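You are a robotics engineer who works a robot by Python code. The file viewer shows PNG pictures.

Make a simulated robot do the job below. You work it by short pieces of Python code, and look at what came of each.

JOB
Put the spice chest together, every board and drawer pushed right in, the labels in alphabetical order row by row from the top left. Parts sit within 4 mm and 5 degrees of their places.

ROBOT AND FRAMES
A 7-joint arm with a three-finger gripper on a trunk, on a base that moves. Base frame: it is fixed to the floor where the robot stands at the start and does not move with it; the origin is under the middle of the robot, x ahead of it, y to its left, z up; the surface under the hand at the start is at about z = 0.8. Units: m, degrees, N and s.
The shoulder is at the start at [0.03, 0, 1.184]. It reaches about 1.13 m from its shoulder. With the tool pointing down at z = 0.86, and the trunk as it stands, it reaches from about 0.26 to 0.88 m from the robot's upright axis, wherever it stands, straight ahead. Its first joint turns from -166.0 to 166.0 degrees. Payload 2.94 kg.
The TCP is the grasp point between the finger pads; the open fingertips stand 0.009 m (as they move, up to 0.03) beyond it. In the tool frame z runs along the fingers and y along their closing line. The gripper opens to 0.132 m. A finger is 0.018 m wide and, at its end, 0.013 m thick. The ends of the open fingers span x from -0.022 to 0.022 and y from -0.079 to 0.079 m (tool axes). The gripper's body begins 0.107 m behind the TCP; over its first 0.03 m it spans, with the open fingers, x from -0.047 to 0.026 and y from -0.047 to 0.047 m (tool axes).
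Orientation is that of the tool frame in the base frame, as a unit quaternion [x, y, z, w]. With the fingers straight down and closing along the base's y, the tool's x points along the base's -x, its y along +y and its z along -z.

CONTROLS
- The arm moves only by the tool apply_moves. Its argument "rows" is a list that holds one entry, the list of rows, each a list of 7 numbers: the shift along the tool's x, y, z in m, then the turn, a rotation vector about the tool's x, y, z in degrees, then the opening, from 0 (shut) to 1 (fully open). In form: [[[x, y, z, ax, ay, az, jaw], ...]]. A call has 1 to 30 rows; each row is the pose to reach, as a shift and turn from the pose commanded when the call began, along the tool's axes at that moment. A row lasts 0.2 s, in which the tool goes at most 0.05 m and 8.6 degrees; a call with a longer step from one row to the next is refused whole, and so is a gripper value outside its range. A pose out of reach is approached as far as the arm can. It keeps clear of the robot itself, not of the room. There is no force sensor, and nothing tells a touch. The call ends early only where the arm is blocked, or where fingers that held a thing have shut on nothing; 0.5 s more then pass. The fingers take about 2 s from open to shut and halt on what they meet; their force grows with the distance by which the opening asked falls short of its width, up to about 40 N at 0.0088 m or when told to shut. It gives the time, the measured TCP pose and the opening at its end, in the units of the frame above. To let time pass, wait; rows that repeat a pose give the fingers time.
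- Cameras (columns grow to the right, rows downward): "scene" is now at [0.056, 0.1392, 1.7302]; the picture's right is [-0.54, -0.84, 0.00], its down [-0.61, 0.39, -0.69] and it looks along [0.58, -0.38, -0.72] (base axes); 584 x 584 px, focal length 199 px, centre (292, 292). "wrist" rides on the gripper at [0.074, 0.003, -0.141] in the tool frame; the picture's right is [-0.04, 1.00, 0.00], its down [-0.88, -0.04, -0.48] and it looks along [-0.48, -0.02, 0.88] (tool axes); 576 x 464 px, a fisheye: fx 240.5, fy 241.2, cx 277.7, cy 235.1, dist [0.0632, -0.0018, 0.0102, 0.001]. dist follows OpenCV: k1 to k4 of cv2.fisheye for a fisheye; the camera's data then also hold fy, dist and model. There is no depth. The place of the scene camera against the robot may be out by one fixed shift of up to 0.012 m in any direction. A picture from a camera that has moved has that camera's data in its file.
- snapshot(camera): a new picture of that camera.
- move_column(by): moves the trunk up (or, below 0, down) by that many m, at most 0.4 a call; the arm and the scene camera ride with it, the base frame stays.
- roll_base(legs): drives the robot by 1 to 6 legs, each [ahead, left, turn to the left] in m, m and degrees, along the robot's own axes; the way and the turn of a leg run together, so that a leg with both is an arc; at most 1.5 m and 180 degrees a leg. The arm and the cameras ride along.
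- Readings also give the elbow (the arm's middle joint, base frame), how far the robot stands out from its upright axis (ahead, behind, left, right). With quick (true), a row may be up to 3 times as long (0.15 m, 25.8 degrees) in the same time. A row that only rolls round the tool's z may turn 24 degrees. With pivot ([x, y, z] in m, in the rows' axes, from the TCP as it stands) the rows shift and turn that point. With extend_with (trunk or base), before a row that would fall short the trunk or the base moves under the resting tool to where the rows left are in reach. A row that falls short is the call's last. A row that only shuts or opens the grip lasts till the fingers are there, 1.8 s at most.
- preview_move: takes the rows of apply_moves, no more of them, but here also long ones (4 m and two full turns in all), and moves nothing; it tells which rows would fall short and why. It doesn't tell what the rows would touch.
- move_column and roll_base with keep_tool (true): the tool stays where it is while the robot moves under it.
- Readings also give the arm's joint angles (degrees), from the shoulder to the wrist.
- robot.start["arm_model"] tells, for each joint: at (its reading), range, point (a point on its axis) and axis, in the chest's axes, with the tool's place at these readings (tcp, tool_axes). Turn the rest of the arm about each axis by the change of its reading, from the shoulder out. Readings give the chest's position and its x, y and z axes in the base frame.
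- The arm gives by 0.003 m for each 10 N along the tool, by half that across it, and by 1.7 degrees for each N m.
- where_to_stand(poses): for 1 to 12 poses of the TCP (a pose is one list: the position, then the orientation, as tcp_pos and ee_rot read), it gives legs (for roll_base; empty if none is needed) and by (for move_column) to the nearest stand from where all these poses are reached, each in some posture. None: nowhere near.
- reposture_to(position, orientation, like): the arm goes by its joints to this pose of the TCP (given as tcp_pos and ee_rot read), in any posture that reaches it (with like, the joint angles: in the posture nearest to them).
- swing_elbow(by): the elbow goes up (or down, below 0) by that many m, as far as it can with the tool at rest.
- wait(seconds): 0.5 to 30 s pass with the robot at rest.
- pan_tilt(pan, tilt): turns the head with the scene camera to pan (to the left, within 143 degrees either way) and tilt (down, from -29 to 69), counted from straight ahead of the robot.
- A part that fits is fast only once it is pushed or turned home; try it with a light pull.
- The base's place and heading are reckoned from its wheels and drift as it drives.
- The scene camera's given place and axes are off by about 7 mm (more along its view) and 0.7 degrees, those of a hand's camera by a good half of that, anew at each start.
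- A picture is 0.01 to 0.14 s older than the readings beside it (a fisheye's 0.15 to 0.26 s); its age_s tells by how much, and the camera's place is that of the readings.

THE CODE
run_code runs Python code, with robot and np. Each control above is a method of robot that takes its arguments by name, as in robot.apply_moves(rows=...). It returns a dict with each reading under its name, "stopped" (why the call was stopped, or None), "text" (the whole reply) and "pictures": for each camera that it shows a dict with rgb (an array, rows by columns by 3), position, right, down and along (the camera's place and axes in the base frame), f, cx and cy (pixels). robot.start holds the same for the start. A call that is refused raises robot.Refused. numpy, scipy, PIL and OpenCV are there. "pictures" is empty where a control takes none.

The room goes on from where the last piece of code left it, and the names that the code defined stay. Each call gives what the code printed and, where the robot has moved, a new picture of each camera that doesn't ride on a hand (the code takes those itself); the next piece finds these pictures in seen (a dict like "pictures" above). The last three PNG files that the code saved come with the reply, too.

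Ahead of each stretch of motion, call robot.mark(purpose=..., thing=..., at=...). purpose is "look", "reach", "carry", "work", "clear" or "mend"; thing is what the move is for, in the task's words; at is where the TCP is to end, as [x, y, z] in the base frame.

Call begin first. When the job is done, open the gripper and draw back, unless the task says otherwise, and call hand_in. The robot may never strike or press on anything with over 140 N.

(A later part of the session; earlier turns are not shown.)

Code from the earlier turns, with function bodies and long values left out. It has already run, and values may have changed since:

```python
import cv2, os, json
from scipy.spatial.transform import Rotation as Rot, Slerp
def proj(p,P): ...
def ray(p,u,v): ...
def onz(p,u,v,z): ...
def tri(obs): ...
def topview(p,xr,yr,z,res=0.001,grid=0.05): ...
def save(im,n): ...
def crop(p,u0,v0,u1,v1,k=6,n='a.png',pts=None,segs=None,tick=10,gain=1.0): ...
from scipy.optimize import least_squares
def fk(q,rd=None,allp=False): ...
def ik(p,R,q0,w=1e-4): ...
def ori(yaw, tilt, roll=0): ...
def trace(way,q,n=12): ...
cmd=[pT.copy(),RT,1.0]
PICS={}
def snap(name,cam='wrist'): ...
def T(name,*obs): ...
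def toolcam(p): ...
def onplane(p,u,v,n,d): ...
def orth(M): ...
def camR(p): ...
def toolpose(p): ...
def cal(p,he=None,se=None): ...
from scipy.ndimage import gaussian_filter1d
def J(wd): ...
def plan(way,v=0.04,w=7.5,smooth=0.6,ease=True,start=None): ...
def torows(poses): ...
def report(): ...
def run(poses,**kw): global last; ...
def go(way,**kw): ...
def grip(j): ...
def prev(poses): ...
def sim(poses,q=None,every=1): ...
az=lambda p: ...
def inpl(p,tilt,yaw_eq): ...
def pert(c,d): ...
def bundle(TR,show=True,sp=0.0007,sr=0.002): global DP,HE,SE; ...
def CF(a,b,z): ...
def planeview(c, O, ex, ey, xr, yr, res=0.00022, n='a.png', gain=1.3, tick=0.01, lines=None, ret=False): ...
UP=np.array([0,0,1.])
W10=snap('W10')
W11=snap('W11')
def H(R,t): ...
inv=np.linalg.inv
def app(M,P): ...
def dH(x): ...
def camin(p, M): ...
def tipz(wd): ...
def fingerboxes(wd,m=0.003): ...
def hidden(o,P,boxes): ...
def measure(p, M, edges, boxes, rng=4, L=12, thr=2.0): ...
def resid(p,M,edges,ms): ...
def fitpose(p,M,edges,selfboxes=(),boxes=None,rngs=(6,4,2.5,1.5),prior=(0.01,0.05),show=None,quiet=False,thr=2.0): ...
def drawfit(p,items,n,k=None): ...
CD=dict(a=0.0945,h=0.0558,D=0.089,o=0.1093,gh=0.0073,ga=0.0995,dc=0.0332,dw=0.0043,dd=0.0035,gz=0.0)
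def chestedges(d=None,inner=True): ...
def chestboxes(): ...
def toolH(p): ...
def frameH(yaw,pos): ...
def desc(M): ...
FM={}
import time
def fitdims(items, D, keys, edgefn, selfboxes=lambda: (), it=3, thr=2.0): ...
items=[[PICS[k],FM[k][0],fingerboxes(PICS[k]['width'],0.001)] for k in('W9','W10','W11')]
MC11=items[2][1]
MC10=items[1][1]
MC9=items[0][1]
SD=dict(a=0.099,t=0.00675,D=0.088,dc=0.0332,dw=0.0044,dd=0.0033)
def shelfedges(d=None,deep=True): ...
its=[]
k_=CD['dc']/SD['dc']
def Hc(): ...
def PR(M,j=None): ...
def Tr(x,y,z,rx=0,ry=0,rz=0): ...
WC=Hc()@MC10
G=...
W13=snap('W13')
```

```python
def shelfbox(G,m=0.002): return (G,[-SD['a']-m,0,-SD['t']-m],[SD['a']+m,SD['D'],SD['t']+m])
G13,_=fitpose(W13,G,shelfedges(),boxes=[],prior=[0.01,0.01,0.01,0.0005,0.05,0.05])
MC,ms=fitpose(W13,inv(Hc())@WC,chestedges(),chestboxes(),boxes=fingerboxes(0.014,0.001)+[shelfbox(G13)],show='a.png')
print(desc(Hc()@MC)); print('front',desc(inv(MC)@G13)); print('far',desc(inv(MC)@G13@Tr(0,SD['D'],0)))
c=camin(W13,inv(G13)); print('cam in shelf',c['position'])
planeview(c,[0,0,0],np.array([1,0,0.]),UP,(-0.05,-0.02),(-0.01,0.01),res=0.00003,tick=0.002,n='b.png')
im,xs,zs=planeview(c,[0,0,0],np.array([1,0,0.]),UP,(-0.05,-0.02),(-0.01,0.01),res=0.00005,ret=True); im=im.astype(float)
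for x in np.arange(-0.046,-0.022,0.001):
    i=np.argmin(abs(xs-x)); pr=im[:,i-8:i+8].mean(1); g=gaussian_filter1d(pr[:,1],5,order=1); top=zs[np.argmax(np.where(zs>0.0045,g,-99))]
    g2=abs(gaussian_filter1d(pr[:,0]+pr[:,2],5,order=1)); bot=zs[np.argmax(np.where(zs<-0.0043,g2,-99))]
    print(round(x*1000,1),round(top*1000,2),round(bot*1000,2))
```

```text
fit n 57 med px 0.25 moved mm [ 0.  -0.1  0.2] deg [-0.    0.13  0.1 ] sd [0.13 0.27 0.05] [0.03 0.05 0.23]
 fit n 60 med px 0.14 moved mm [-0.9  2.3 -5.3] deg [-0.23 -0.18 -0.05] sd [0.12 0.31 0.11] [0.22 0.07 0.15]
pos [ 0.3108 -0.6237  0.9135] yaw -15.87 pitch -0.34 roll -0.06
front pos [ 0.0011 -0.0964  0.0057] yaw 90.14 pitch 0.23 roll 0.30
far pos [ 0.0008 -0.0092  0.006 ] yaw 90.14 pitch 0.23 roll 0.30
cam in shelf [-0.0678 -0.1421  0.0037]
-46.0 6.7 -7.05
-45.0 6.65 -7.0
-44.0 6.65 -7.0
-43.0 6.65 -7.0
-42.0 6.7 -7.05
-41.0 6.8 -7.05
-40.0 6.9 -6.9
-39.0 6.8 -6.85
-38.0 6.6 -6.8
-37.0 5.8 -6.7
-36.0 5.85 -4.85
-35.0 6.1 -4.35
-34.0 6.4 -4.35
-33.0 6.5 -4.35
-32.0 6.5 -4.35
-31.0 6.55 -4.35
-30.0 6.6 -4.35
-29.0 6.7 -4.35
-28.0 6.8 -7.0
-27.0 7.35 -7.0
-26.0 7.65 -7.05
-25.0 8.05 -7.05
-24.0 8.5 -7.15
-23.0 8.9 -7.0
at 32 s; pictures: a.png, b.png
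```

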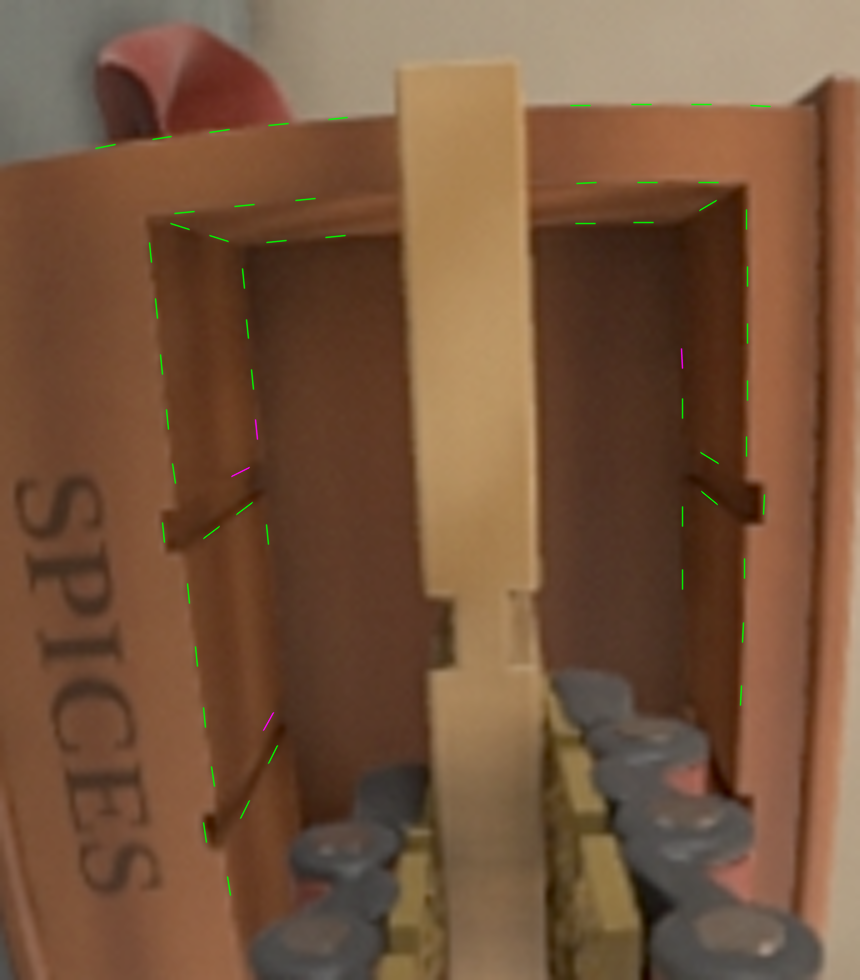

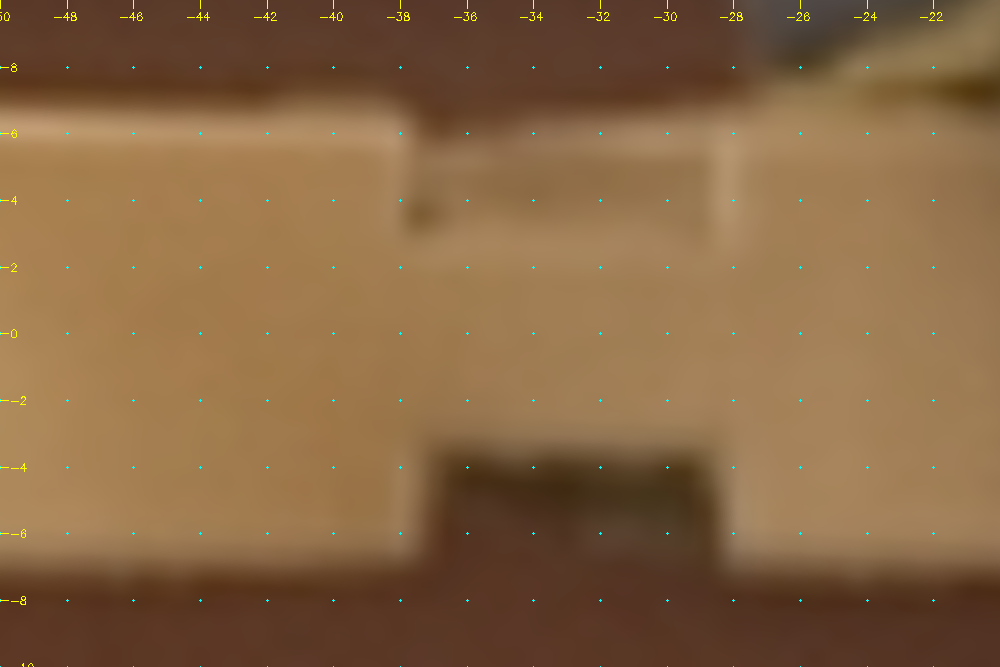

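```python
_snap=snap
def snap(name,cam='wrist'):
    time.sleep(1.0); return _snap(name,cam)
W14=snap('W14'); print(W14['age_s'],toolpose(W14)[0],toolpose(W13)[0],cmd[0])
G14,_=fitpose(W14,G,shelfedges(),boxes=[],prior=[0.01,0.01,0.01,0.0005,0.05,0.05])
MC,ms=fitpose(W14,MC,chestedges(),chestboxes(),boxes=fingerboxes(0.014,0.001)+[shelfbox(G14)],rngs=(8,6,4,2.5,1.5))
print(desc(Hc()@MC)); print('front',desc(inv(MC)@G14)); print('far',desc(inv(MC)@G14@Tr(0,SD['D'],0)))
```

```text
0.238 [ 0.2141 -0.6     0.9208] [ 0.2141 -0.6     0.9208] [ 0.2151 -0.6003  0.9201]
 fit n 57 med px 0.24 moved mm [ 0.  -0.1  0.2] deg [-0.    0.13  0.09] sd [0.13 0.27 0.05] [0.03 0.05 0.23]
 fit n 59 med px 0.13 moved mm [ 0. -0.  0.] deg [ 0.   -0.02  0.02] sd [0.12 0.3  0.11] [0.22 0.07 0.14]
pos [ 0.3108 -0.6237  0.9135] yaw -15.85 pitch -0.34 roll -0.08
front pos [ 0.001  -0.0964  0.0057] yaw 90.12 pitch 0.23 roll 0.32
far pos [ 0.0008 -0.0092  0.006 ] yaw 90.12 pitch 0.23 roll 0.32
at 32 s; pictures: none, as the robot has not moved
```

```python
last=robot.wait(seconds=0.5); report()
W14=_snap('W14')
G14,_=fitpose(W14,G,shelfedges(),boxes=[],prior=[0.01,0.01,0.01,0.0005,0.05,0.05])
MC,ms=fitpose(W14,MC,chestedges(),chestboxes(),boxes=fingerboxes(0.014,0.001)+[shelfbox(G14)],rngs=(8,6,4,2.5,1.5),show='a.png')
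print(desc(Hc()@MC)); print('front',desc(inv(MC)@G14)); print('far',desc(inv(MC)@G14@Tr(0,SD['D'],0)))
```

```text
t 32.1 stopped None tcp [0.2143, -0.6005, 0.9208] err mm [-0.8 -0.2  0.7] deg [ 0.14  0.08 -0.01] w 0.014 q [98.0, 33.2, 65.1, 59.5, 96.1, 86.1, -67.9]
 fit n 57 med px 0.24 moved mm [ 0.  -0.1  0.2] deg [-0.    0.13  0.11] sd [0.13 0.27 0.05] [0.03 0.05 0.23]
 fit n 61 med px 0.11 moved mm [ 1.  -2.   3.1] deg [-0.32 -0.04  0.16] sd [0.11 0.3  0.11] [0.2  0.07 0.14]
pos [ 0.3086 -0.6241  0.9166] yaw -15.69 pitch -0.66 roll -0.12
front pos [-0.0002 -0.0944  0.002 ] yaw 89.97 pitch 0.55 roll 0.37
far pos [-0.0002 -0.0072  0.0029] yaw 89.97 pitch 0.55 roll 0.37
at 32 s; pictures: scene, a.png
```

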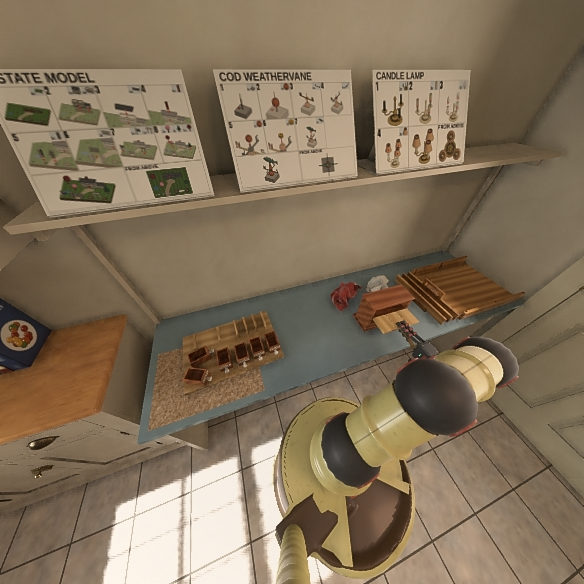

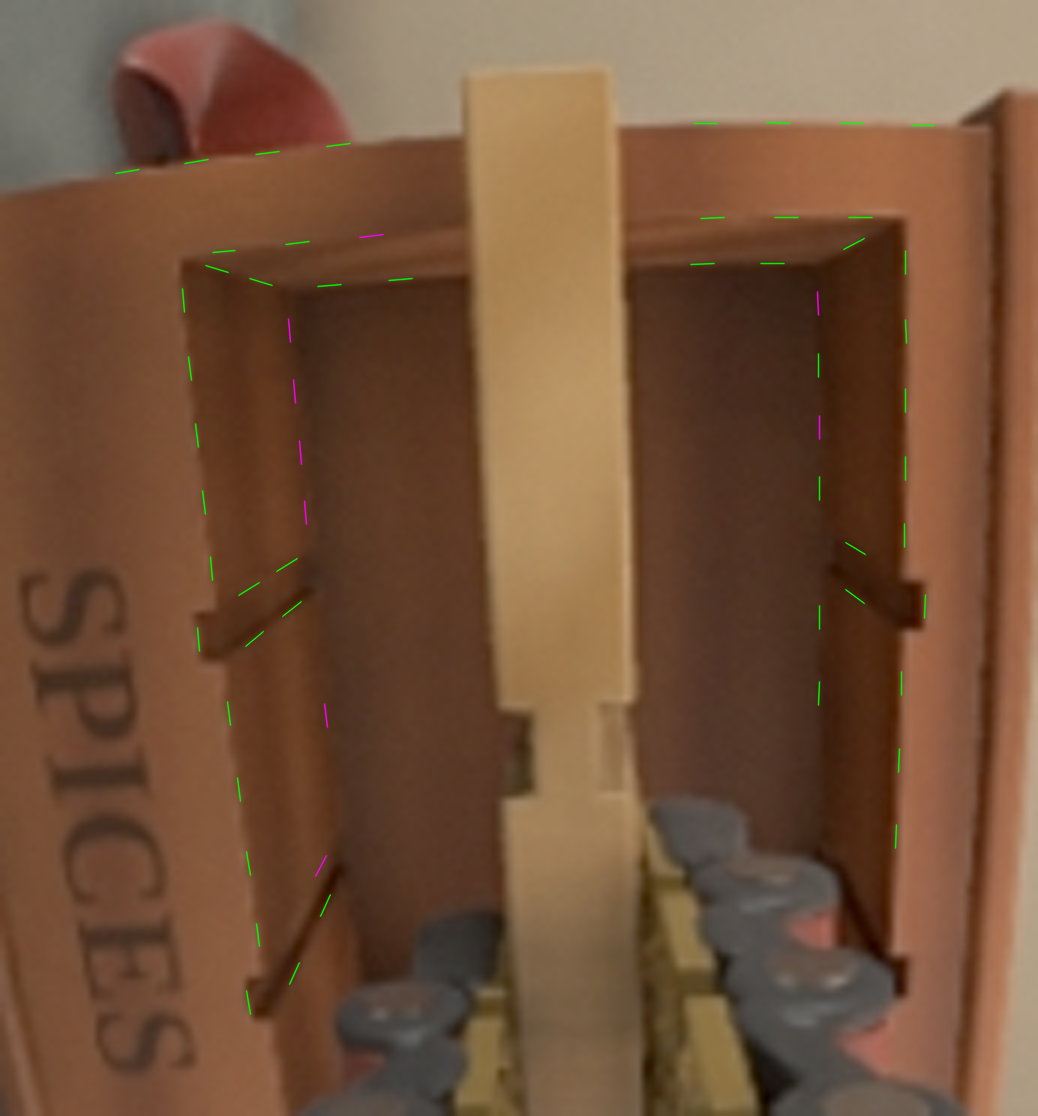

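```python
snap=_snap
def go(way,hold=0,**kw):
    ps=plan(way,**kw); run(ps+[ps[-1]]*hold)
G=G14@Tr(0,0,0,rx=-0.52,ry=-0.05)
def look_shelf(name,M0=None):
    global MC
    p=snap(name); g,_=fitpose(p,G,shelfedges(),boxes=[],prior=[0.01,0.01,0.01,0.0005,0.05,0.05])
    MC,ms=fitpose(p,inv(Hc())@WC,chestedges(),chestboxes(),boxes=fingerboxes(0.014,0.001)+[shelfbox(g)],rngs=(8,6,4,2.5,1.5),show='a.png')
    print('chest/cmd',desc(Hc()@MC)); print('chest/read',desc(toolH(p)@MC)); print('front',desc(inv(MC)@g)); print('far',desc(inv(MC)@g@Tr(0,SD['D'],0))); return p
WC=Hc()@MC
go([PR(WC@Tr(0,-0.0895,CD['gz'])@inv(G))],hold=1)
p=look_shelf('W15')
```

```text
t 33.0 stopped None tcp [0.2197, -0.6021, 0.918] err mm [-0.1 -0.3 -0.5] deg [-0.2  -0.01 -0.09] w 0.014 q [97.5, 33.4, 66.0, 58.1, 96.6, 86.1, -68.1]
 fit n 57 med px 0.23 moved mm [0. 0. 0.] deg [-0.    0.03  0.  ] sd [0.13 0.27 0.05] [0.03 0.05 0.24]
 fit n 63 med px 0.12 moved mm [ 0.1 -0.2 -0.2] deg [-0.38 -0.17  0.  ] sd [0.1  0.3  0.13] [0.27 0.07 0.14]
chest/cmd pos [ 0.3084 -0.6241  0.9164] yaw -15.69 pitch -1.04 roll -0.28
chest/read pos [ 0.3081 -0.6256  0.9178] yaw -15.80 pitch -0.92 roll -0.46
front pos [-0.0001 -0.0893  0.0001] yaw 90.00 pitch 0.38 roll 0.19
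far pos [-0.0001 -0.0021  0.0007] yaw 90.00 pitch 0.38 roll 0.19
at 33 s; pictures: scene, a.png
```

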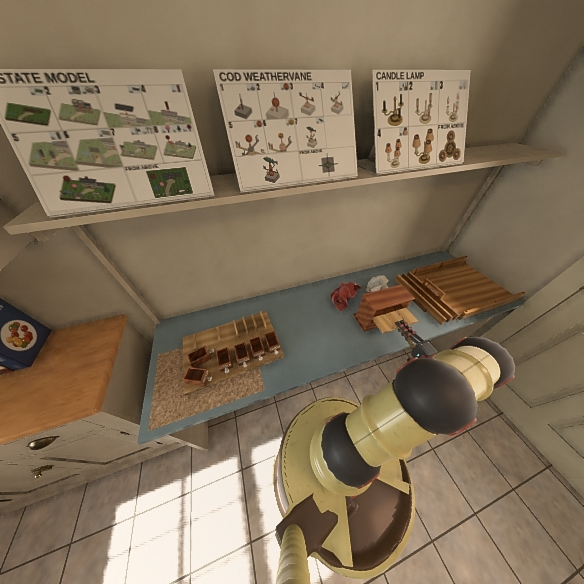

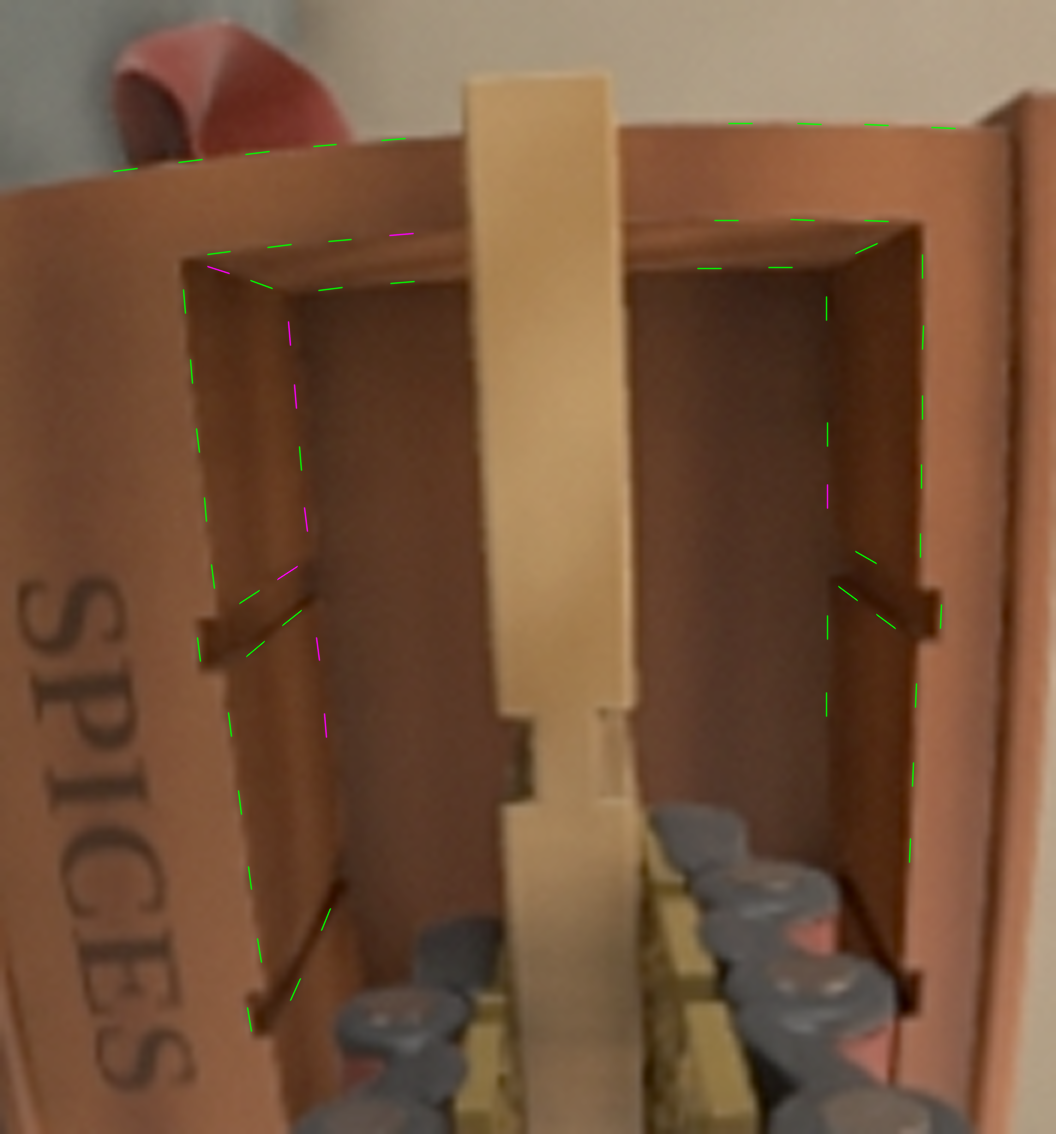

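```python
YC=-15.75; f=np.array([np.cos(np.radians(YC)),np.sin(np.radians(YC)),0]); l=np.array([-f[1],f[0],0])
WC=Hc()@MC
robot.mark(purpose='work',thing='shelf board',at=(cmd[0]+f*0.09).tolist())
go([(cmd[0]+f*0.0065-UP*0.0002,Rot.from_rotvec(f*np.radians(-0.12))*cmd[1],None)],v=0.005,hold=1)
p=look_shelf('W16')
```

```text
t 34.0 stopped None tcp [0.2259, -0.6033, 0.9185] err mm [-0.2  0.3  0.2] deg [-0.08 -0.04 -0.09] w 0.014 q [96.8, 33.5, 65.9, 58.0, 97.3, 85.8, -68.0]
 fit n 57 med px 0.22 moved mm [-0. -0.  0.] deg [-0.    0.02  0.02] sd [0.14 0.31 0.04] [0.03 0.05 0.24]
 fit n 69 med px 0.09 moved mm [-0.2  1.2  0.3] deg [ 0.4   0.26 -0.01] sd [0.09 0.27 0.1 ] [0.15 0.06 0.13]
chest/cmd pos [ 0.3097 -0.6243  0.9167] yaw -15.70 pitch -0.64 roll -0.02
chest/read pos [ 0.3107 -0.6246  0.9157] yaw -15.71 pitch -0.55 roll -0.10
front pos [ 0.0001 -0.0841  0.0003] yaw 90.03 pitch -0.03 roll -0.19
far pos [0.     0.0031 0.0002] yaw 90.03 pitch -0.03 roll -0.19
at 34 s; pictures: scene, a.png
```

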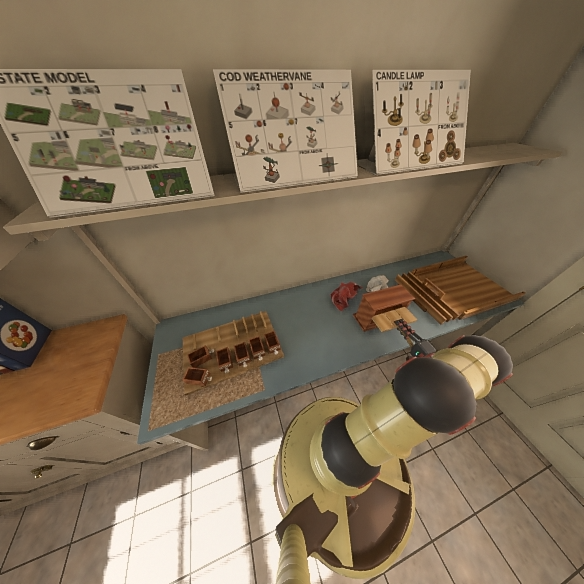

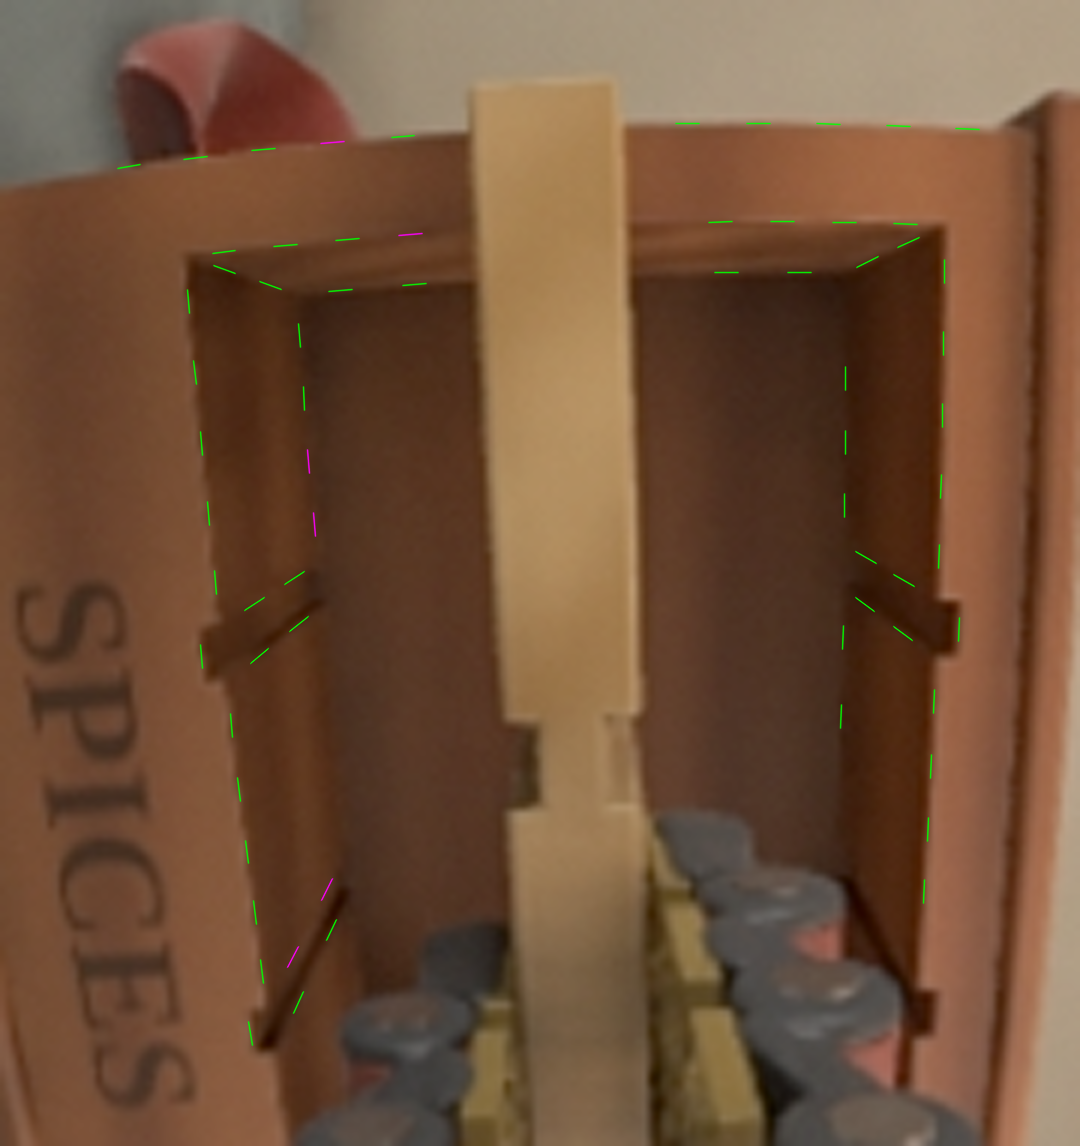

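```python
go([(cmd[0]+f*0.009,Rot.from_rotvec(f*np.radians(0.08))*cmd[1],None)],v=0.006,hold=1)
p=look_shelf('W17')
```

```text
t 34.8 stopped None tcp [0.235, -0.6064, 0.9199] err mm [ 0.3 -0.4  1.6] deg [ 0.   -0.1  -0.14] w 0.014 q [95.8, 33.6, 65.7, 58.0, 98.2, 85.4, -67.9]
 fit n 57 med px 0.26 moved mm [ 0.  -0.1  0. ] deg [-0.    0.03  0.05] sd [0.15 0.33 0.05] [0.03 0.05 0.25]
 fit n 75 med px 0.09 moved mm [ 0.1  2.3 -0. ] deg [0.36 0.25 0.05] sd [0.09 0.24 0.1 ] [0.14 0.06 0.13]
chest/cmd pos [ 0.3106 -0.6248  0.9163] yaw -15.64 pitch -0.68 roll -0.03
chest/read pos [ 0.3109 -0.6258  0.9161] yaw -15.74 pitch -0.76 roll -0.07
front pos [-0.0002 -0.0762  0.0007] yaw 90.00 pitch 0.02 roll -0.10
far pos [-0.0002  0.011   0.0007] yaw 90.00 pitch 0.02 roll -0.10
at 35 s; pictures: scene, a.png
```

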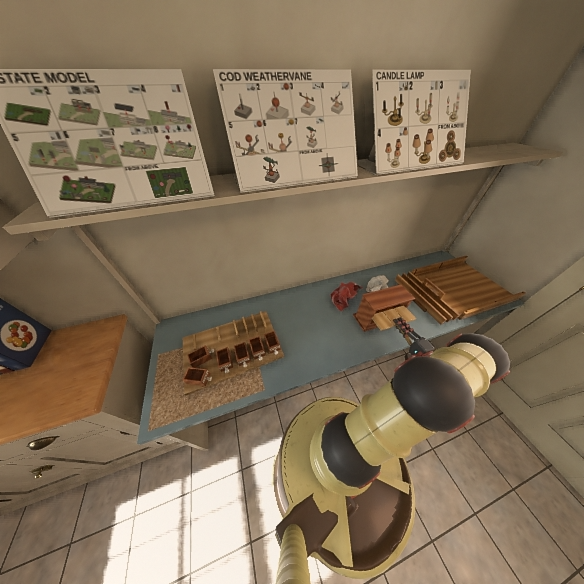

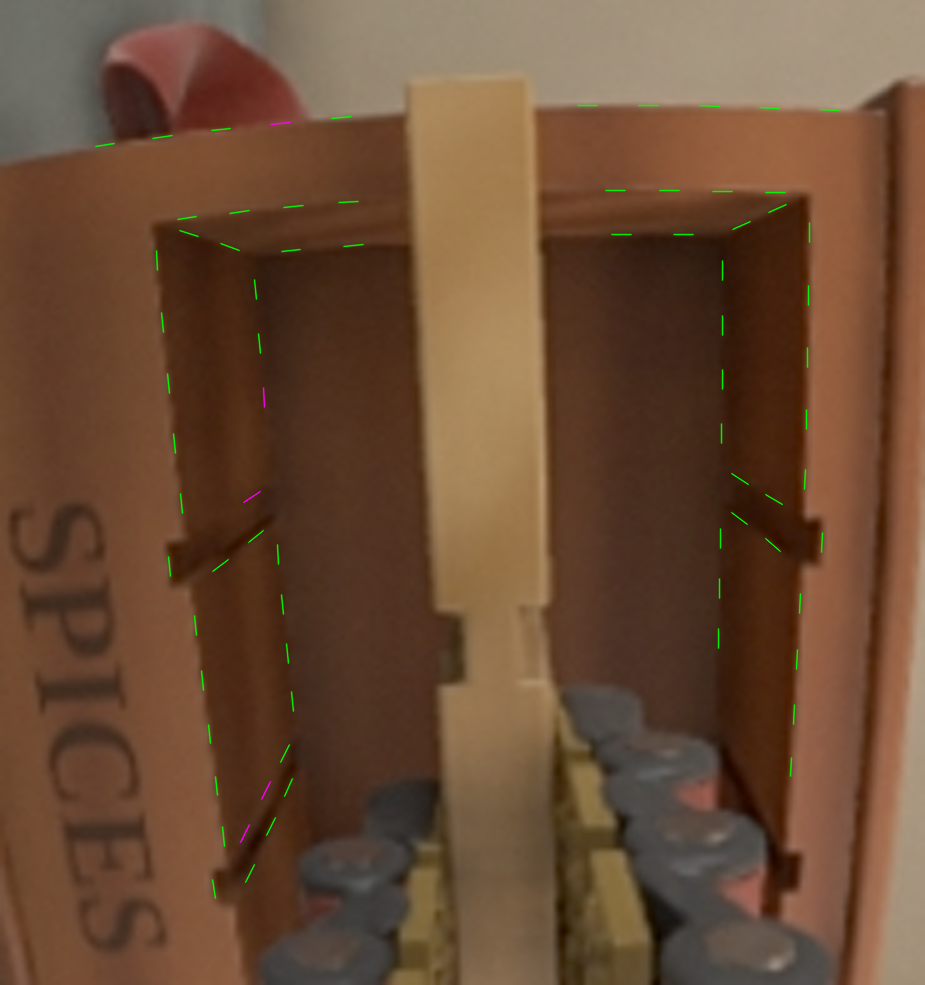

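```python
go([(cmd[0]+f*0.064-UP*0.0006,None,None)],v=0.012,hold=1)
p=look_shelf('W18'); crop(p,0,0,576,464,2,'b.png',tick=50)
```

```text
t 36.6 stopped None tcp [0.296, -0.6242, 0.9178] err mm [-0.3 -0.8  0.1] deg [ 0.   -0.1  -0.14] w 0.014 q [89.3, 35.7, 64.1, 56.0, 104.0, 82.7, -66.8]
 fit n 57 med px 0.26 moved mm [-0.4 -1.1  0. ] deg [-0.    0.05  0.51] sd [0.14 0.3  0.05] [0.03 0.05 0.24]
 fit n 107 med px 0.2 moved mm [-0.6  4.8  0.4] deg [ 0.51  0.21 -0.15] sd [0.06 0.13 0.08] [0.12 0.04 0.08]
chest/cmd pos [ 0.3132 -0.6249  0.9167] yaw -15.84 pitch -0.53 roll -0.08
chest/read pos [ 0.3138 -0.6253  0.9175] yaw -15.88 pitch -0.46 roll -0.09
front pos [ 0.0002 -0.0157  0.0005] yaw 90.66 pitch -0.13 roll -0.03
far pos [-0.0008  0.0715  0.0003] yaw 90.66 pitch -0.13 roll -0.03
at 37 s; pictures: scene, a.png, b.png
```

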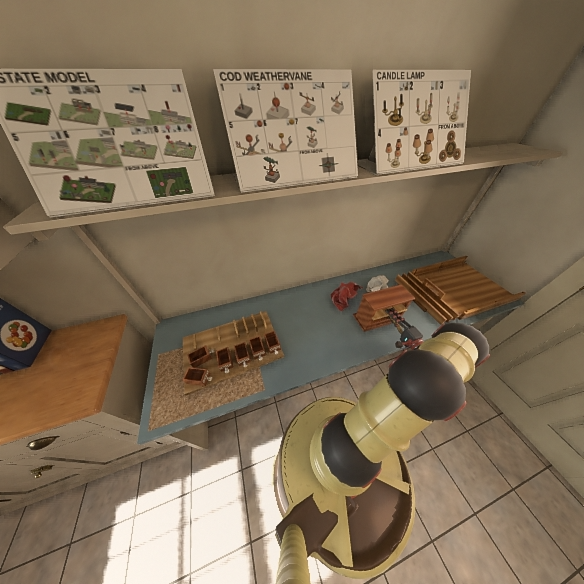

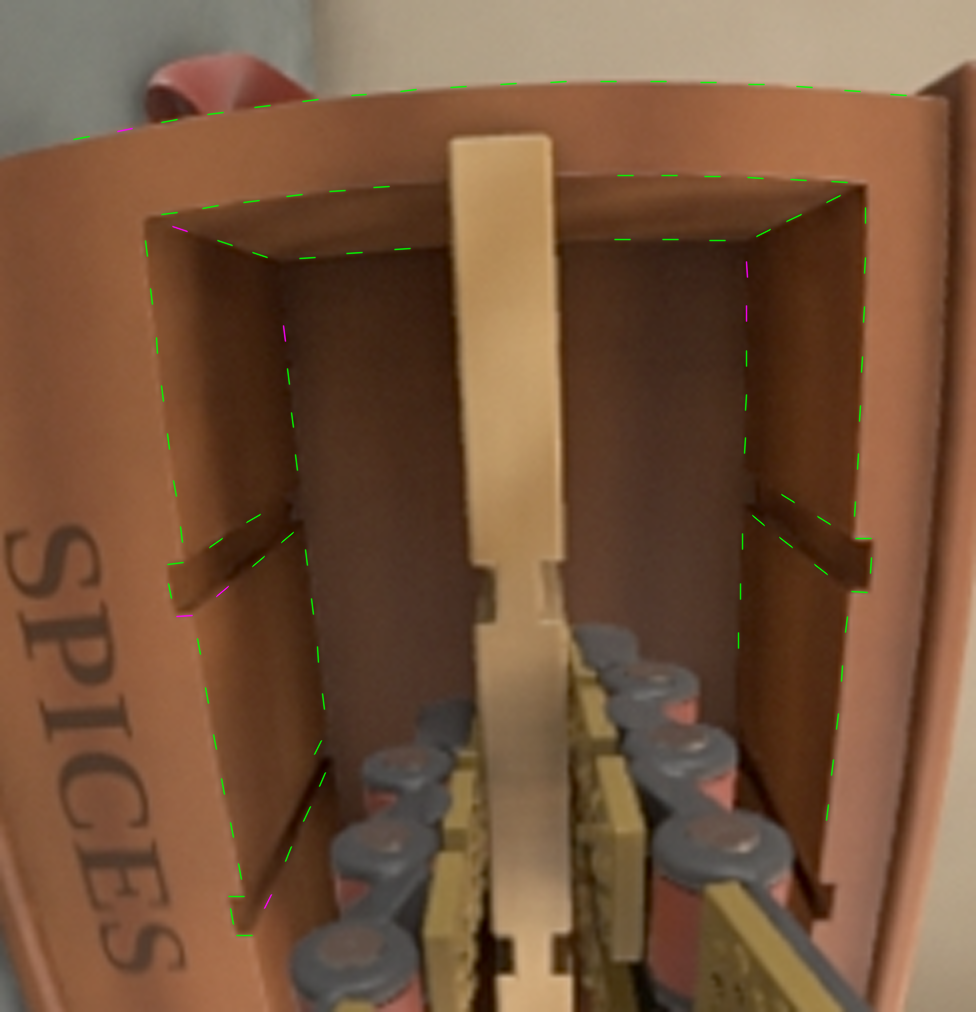

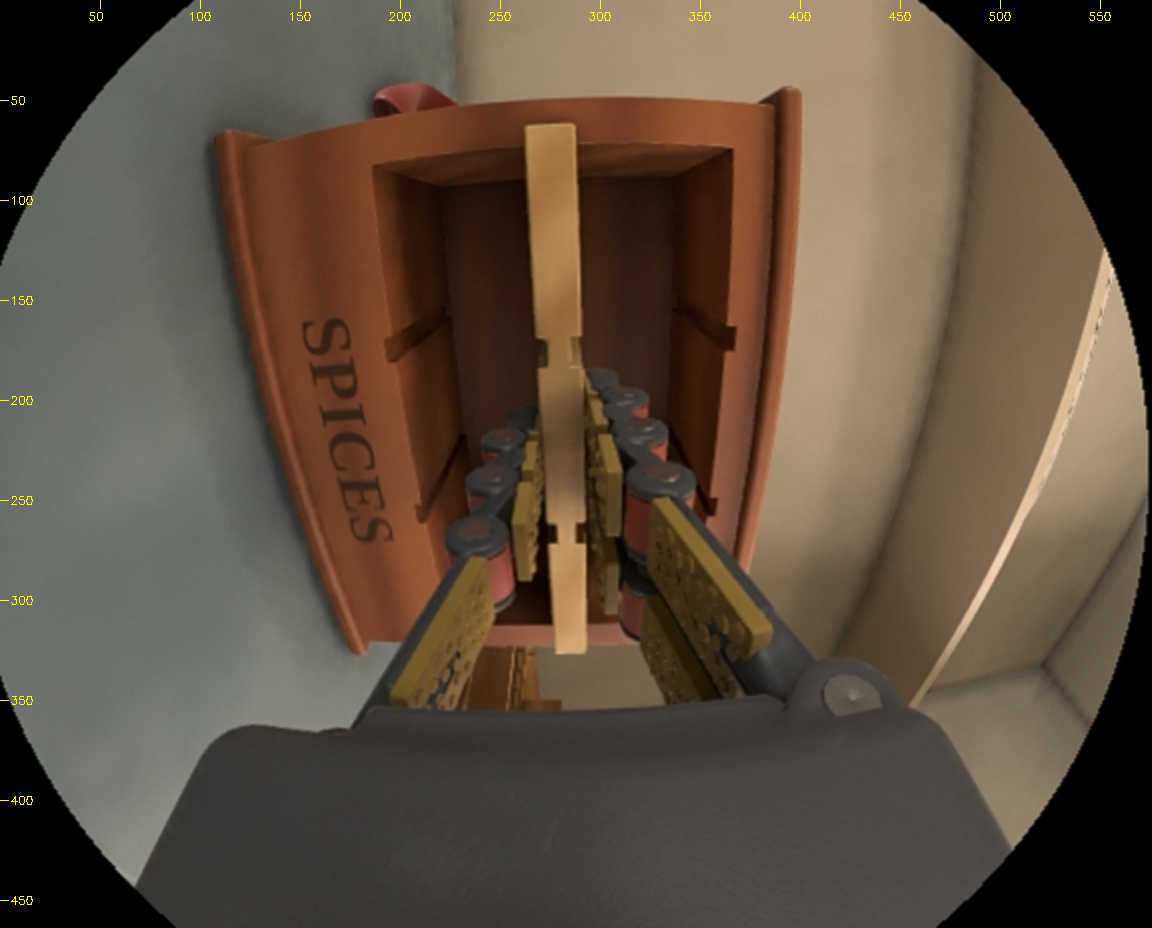

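```python
go([(cmd[0]+f*0.015,None,None)],v=0.006,hold=2)
p=look_shelf('W19')
EX=np.array([1.,0,0]); EY=np.array([0,1.,0])
def front(p,MC,n='b.png',y=0,xr=(-0.125,0.125),zr=(-0.085,0.085),res=0.0002): planeview(camin(p,inv(MC)),[0,y,0],EX,UP,xr,zr,res=res,n=n)
front(p,MC)
```

```text
t 37.8 stopped None tcp [0.3087, -0.6269, 0.9184] err mm [-2.1  0.6  0.7] deg [ 0.21 -0.24 -0.39] w 0.014 q [88.0, 36.2, 63.8, 55.5, 105.4, 82.0, -66.6]
 fit n 57 med px 0.24 moved mm [-0.3 -0.9  0. ] deg [-0.    0.05  0.49] sd [0.12 0.27 0.05] [0.03 0.05 0.22]
 fit n 114 med px 0.19 moved mm [-0.5  4.7  1.1] deg [0.11 0.17 0.2 ] sd [0.05 0.11 0.08] [0.1  0.04 0.08]
chest/cmd pos [ 0.3131 -0.6249  0.9174] yaw -15.49 pitch -0.94 roll -0.11
chest/read pos [ 0.3107 -0.6252  0.9166] yaw -15.71 pitch -0.72 roll -0.18
front pos [ 0.0002 -0.0004 -0.0001] yaw 90.29 pitch 0.27 roll 0.00
far pos [-0.0003  0.0868  0.0003] yaw 90.29 pitch 0.27 roll 0.00
at 38 s; pictures: scene, a.png, b.png
```

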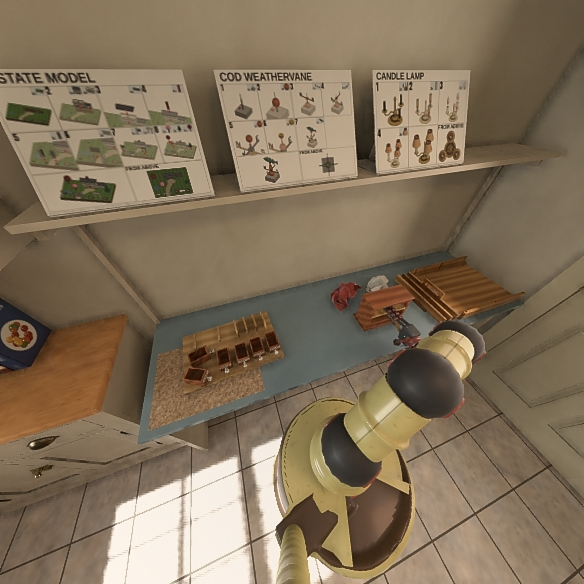

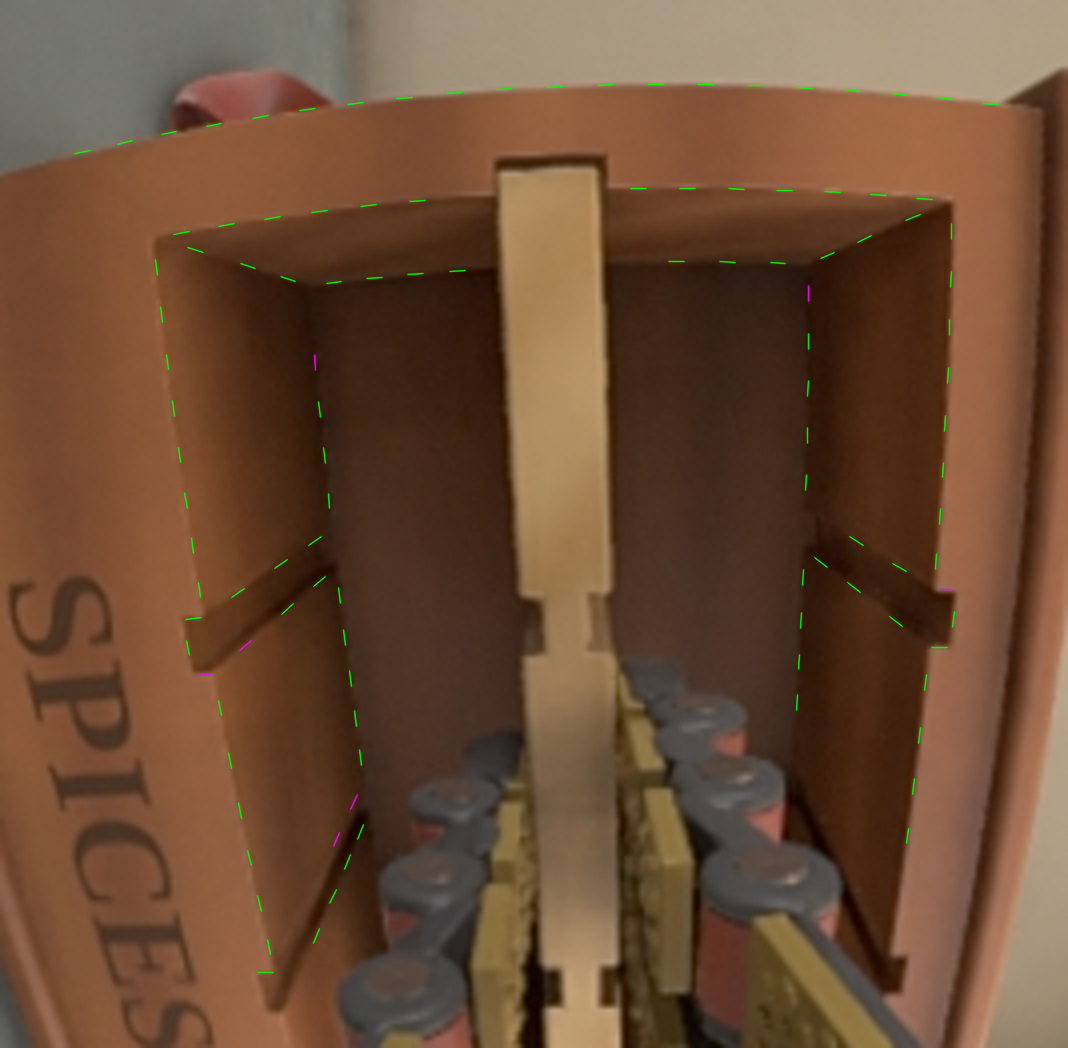

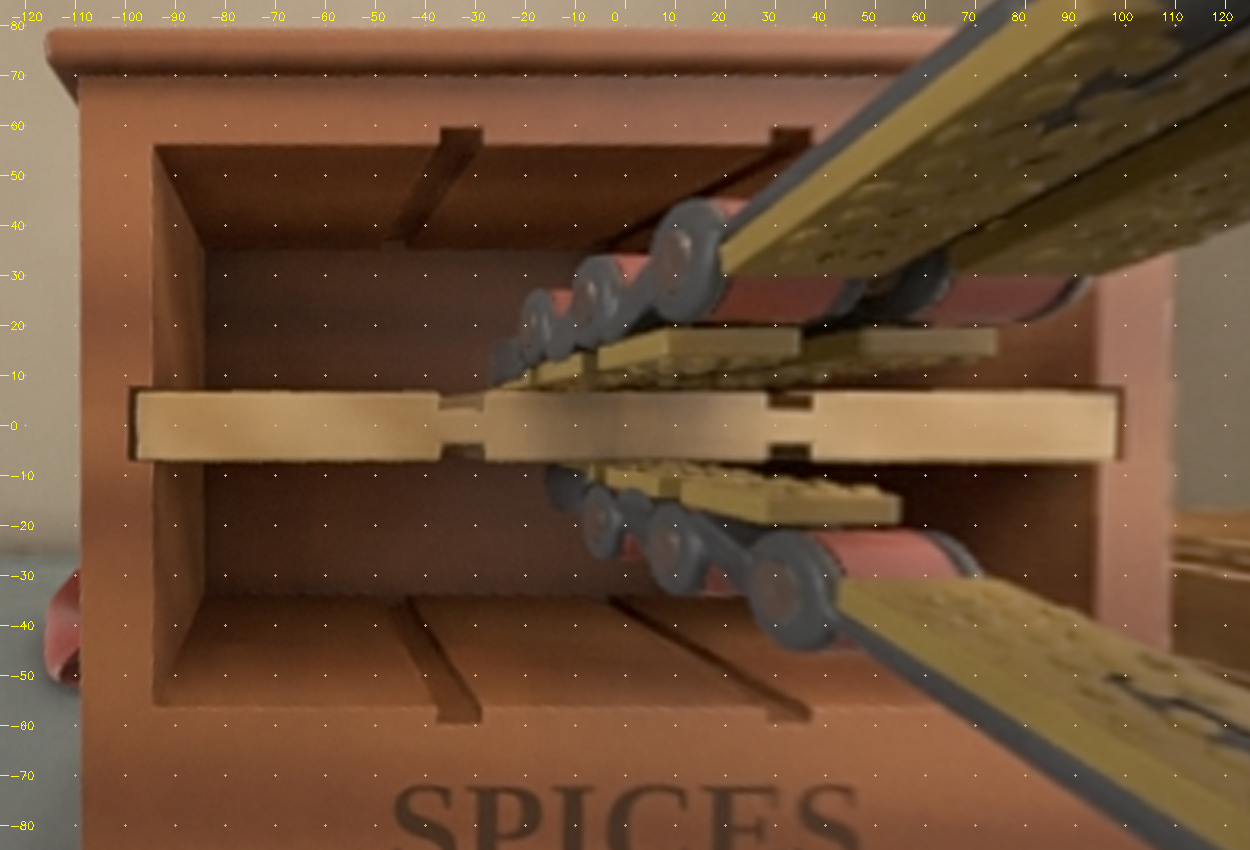

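```python
go([(cmd[0]+f*0.003,None,None)],v=0.003,hold=2)
p=look_shelf('W20'); front(p,MC)
def flow(pa,pb,box):
    u0,v0,u1,v1=box; a=cv2.cvtColor(pa['rgb'],cv2.COLOR_RGB2GRAY)[v0:v1,u0:u1].astype(np.float32); b=cv2.cvtColor(pb['rgb'],cv2.COLOR_RGB2GRAY)[v0:v1,u0:u1].astype(np.float32)
    M=np.eye(2,3,dtype=np.float32); return cv2.findTransformECC(a,b,M,cv2.MOTION_TRANSLATION)[1][:,2]
print(flow(PICS['W19'],p,(85,55,135,100)),flow(PICS['W19'],p,(10,250,110,370)))
```

```text
t 38.5 stopped None tcp [0.3084, -0.6264, 0.919] err mm [-5.2  1.9  1.3] deg [ 0.11 -0.12 -0.26] w 0.014 q [87.8, 36.2, 63.6, 55.5, 105.4, 81.8, -66.5]
 fit n 57 med px 0.27 moved mm [-0.2 -1.   0.1] deg [-0.    0.04  0.61] sd [0.12 0.27 0.05] [0.03 0.05 0.22]
 fit n 112 med px 0.17 moved mm [-0.5  7.6  1.4] deg [-0.33  0.18  0.17] sd [0.05 0.11 0.08] [0.1  0.04 0.08]
chest/cmd pos [ 0.3159 -0.6257  0.9176] yaw -15.52 pitch -1.37 roll -0.10
chest/read pos [ 0.3107 -0.6255  0.9181] yaw -15.78 pitch -1.42 roll -0.01
front pos [ 0.0003 -0.0005 -0.0002] yaw 90.44 pitch 0.71 roll -0.02
far pos [-0.0004  0.0867  0.0009] yaw 90.44 pitch 0.71 roll -0.02
[-0.7318 -0.1335] [-0.0659  0.6059]
at 39 s; pictures: scene, a.png, b.png
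```

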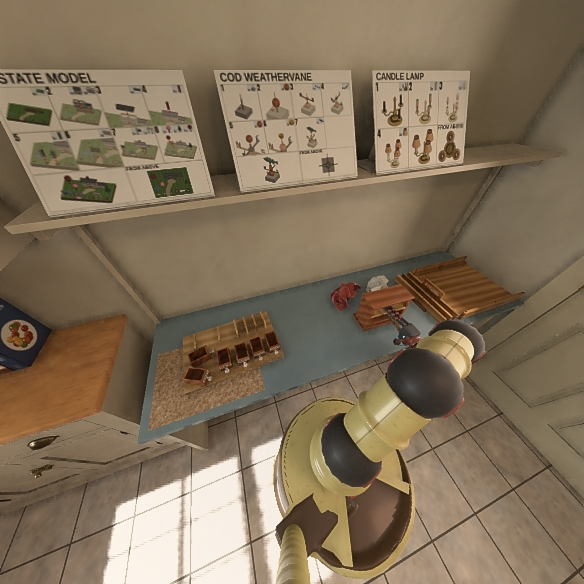

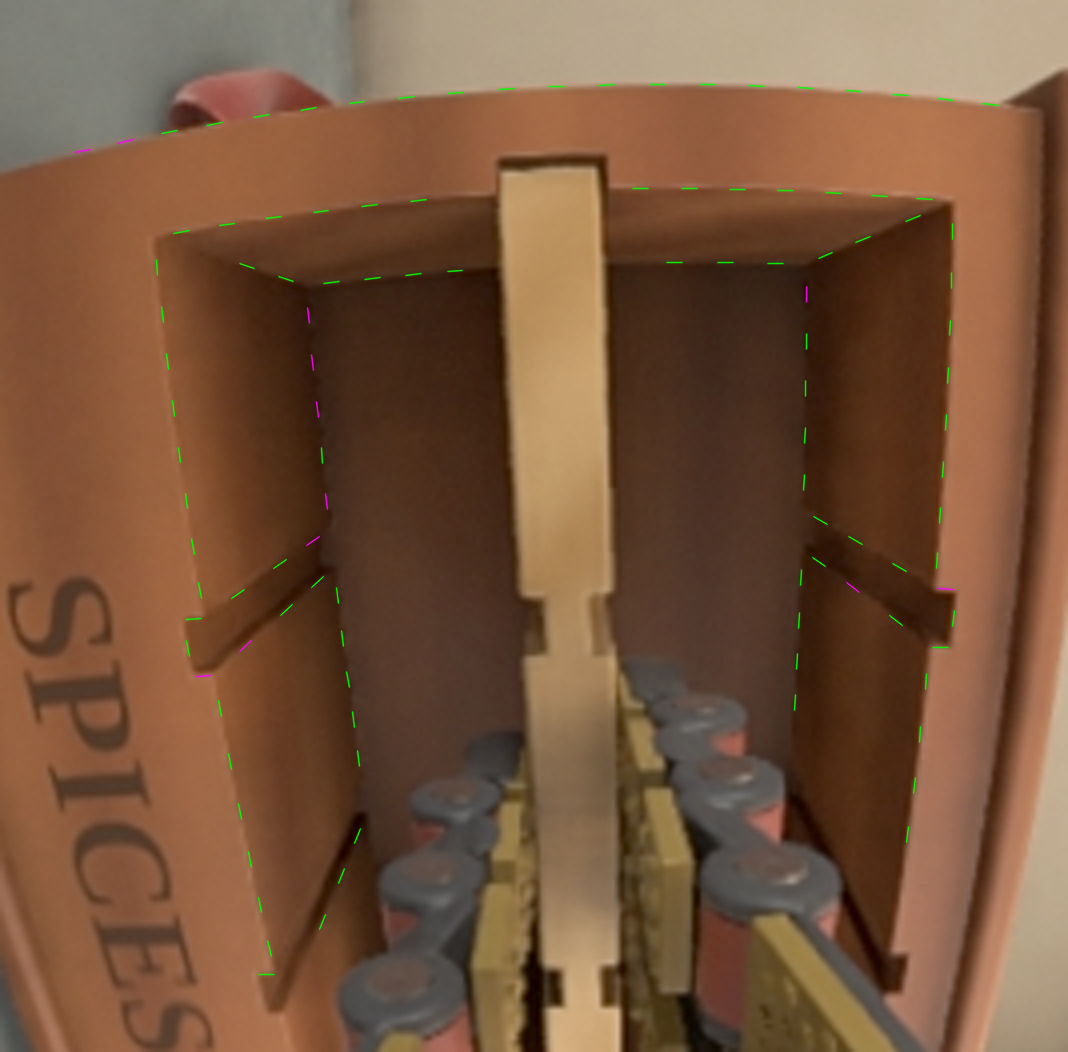

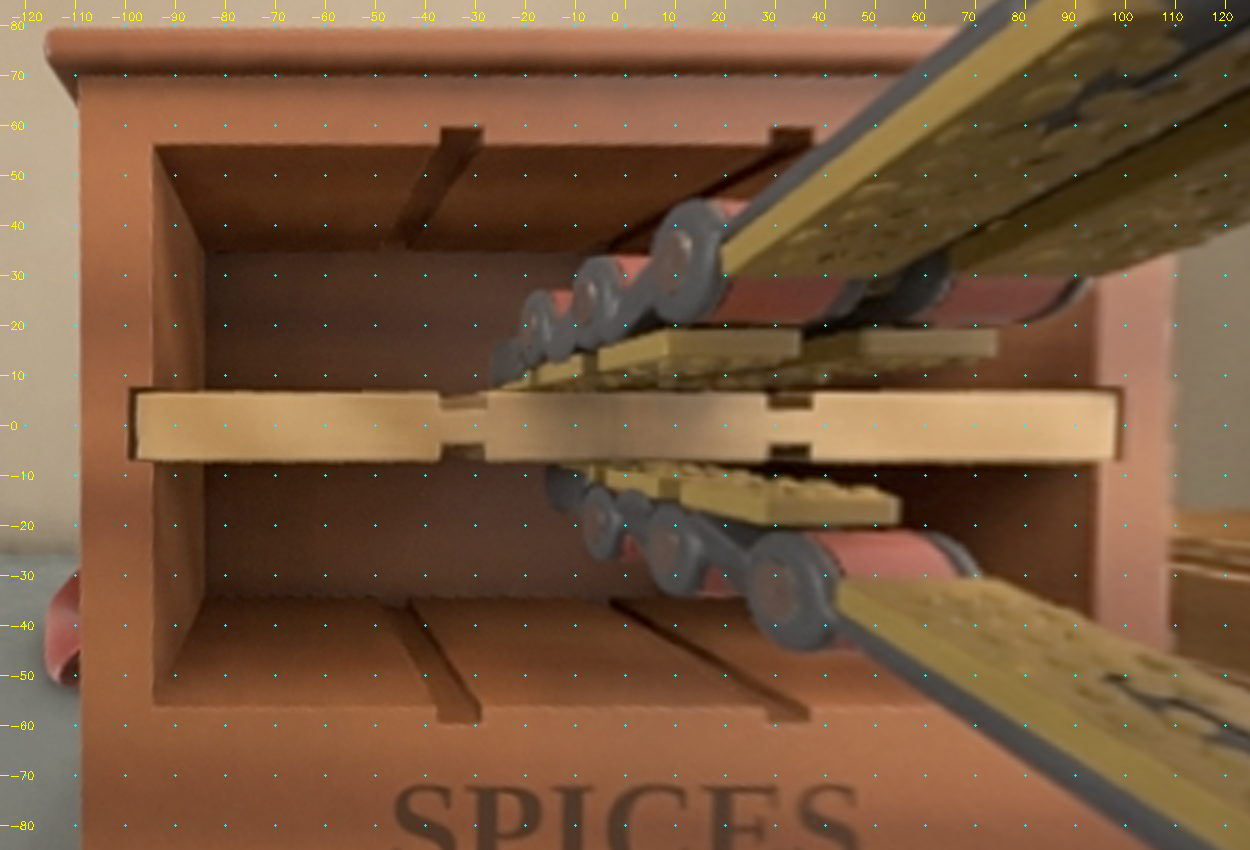

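```python
go([(cmd[0]-f*0.0078,None,None)],v=0.005,hold=2)
p=look_shelf('W21'); front(p,MC)
```

```text
t 39.6 stopped None tcp [0.307, -0.6278, 0.9178] err mm [ 0.9 -1.6  0.1] deg [-0.11 -0.49 -0.2 ] w 0.014 q [88.2, 36.3, 63.8, 55.5, 105.2, 82.5, -66.7]
 fit n 57 med px 0.27 moved mm [-0.3 -1.1  0.1] deg [-0.    0.02  0.63] sd [0.12 0.28 0.05] [0.03 0.05 0.22]
 fit n 110 med px 0.17 moved mm [-0.5  0.2  0.5] deg [0.17 0.18 0.1 ] sd [0.05 0.11 0.08] [0.1  0.04 0.07]
chest/cmd pos [ 0.3088 -0.6237  0.9169] yaw -15.59 pitch -0.87 roll -0.10
chest/read pos [ 0.3102 -0.626   0.9186] yaw -15.72 pitch -0.34 roll -0.13
front pos [ 0.0002 -0.0009  0.0005] yaw 90.52 pitch 0.21 roll -0.04
far pos [-0.0006  0.0863  0.0008] yaw 90.52 pitch 0.21 roll -0.04
at 40 s; pictures: scene, a.png, b.png
```

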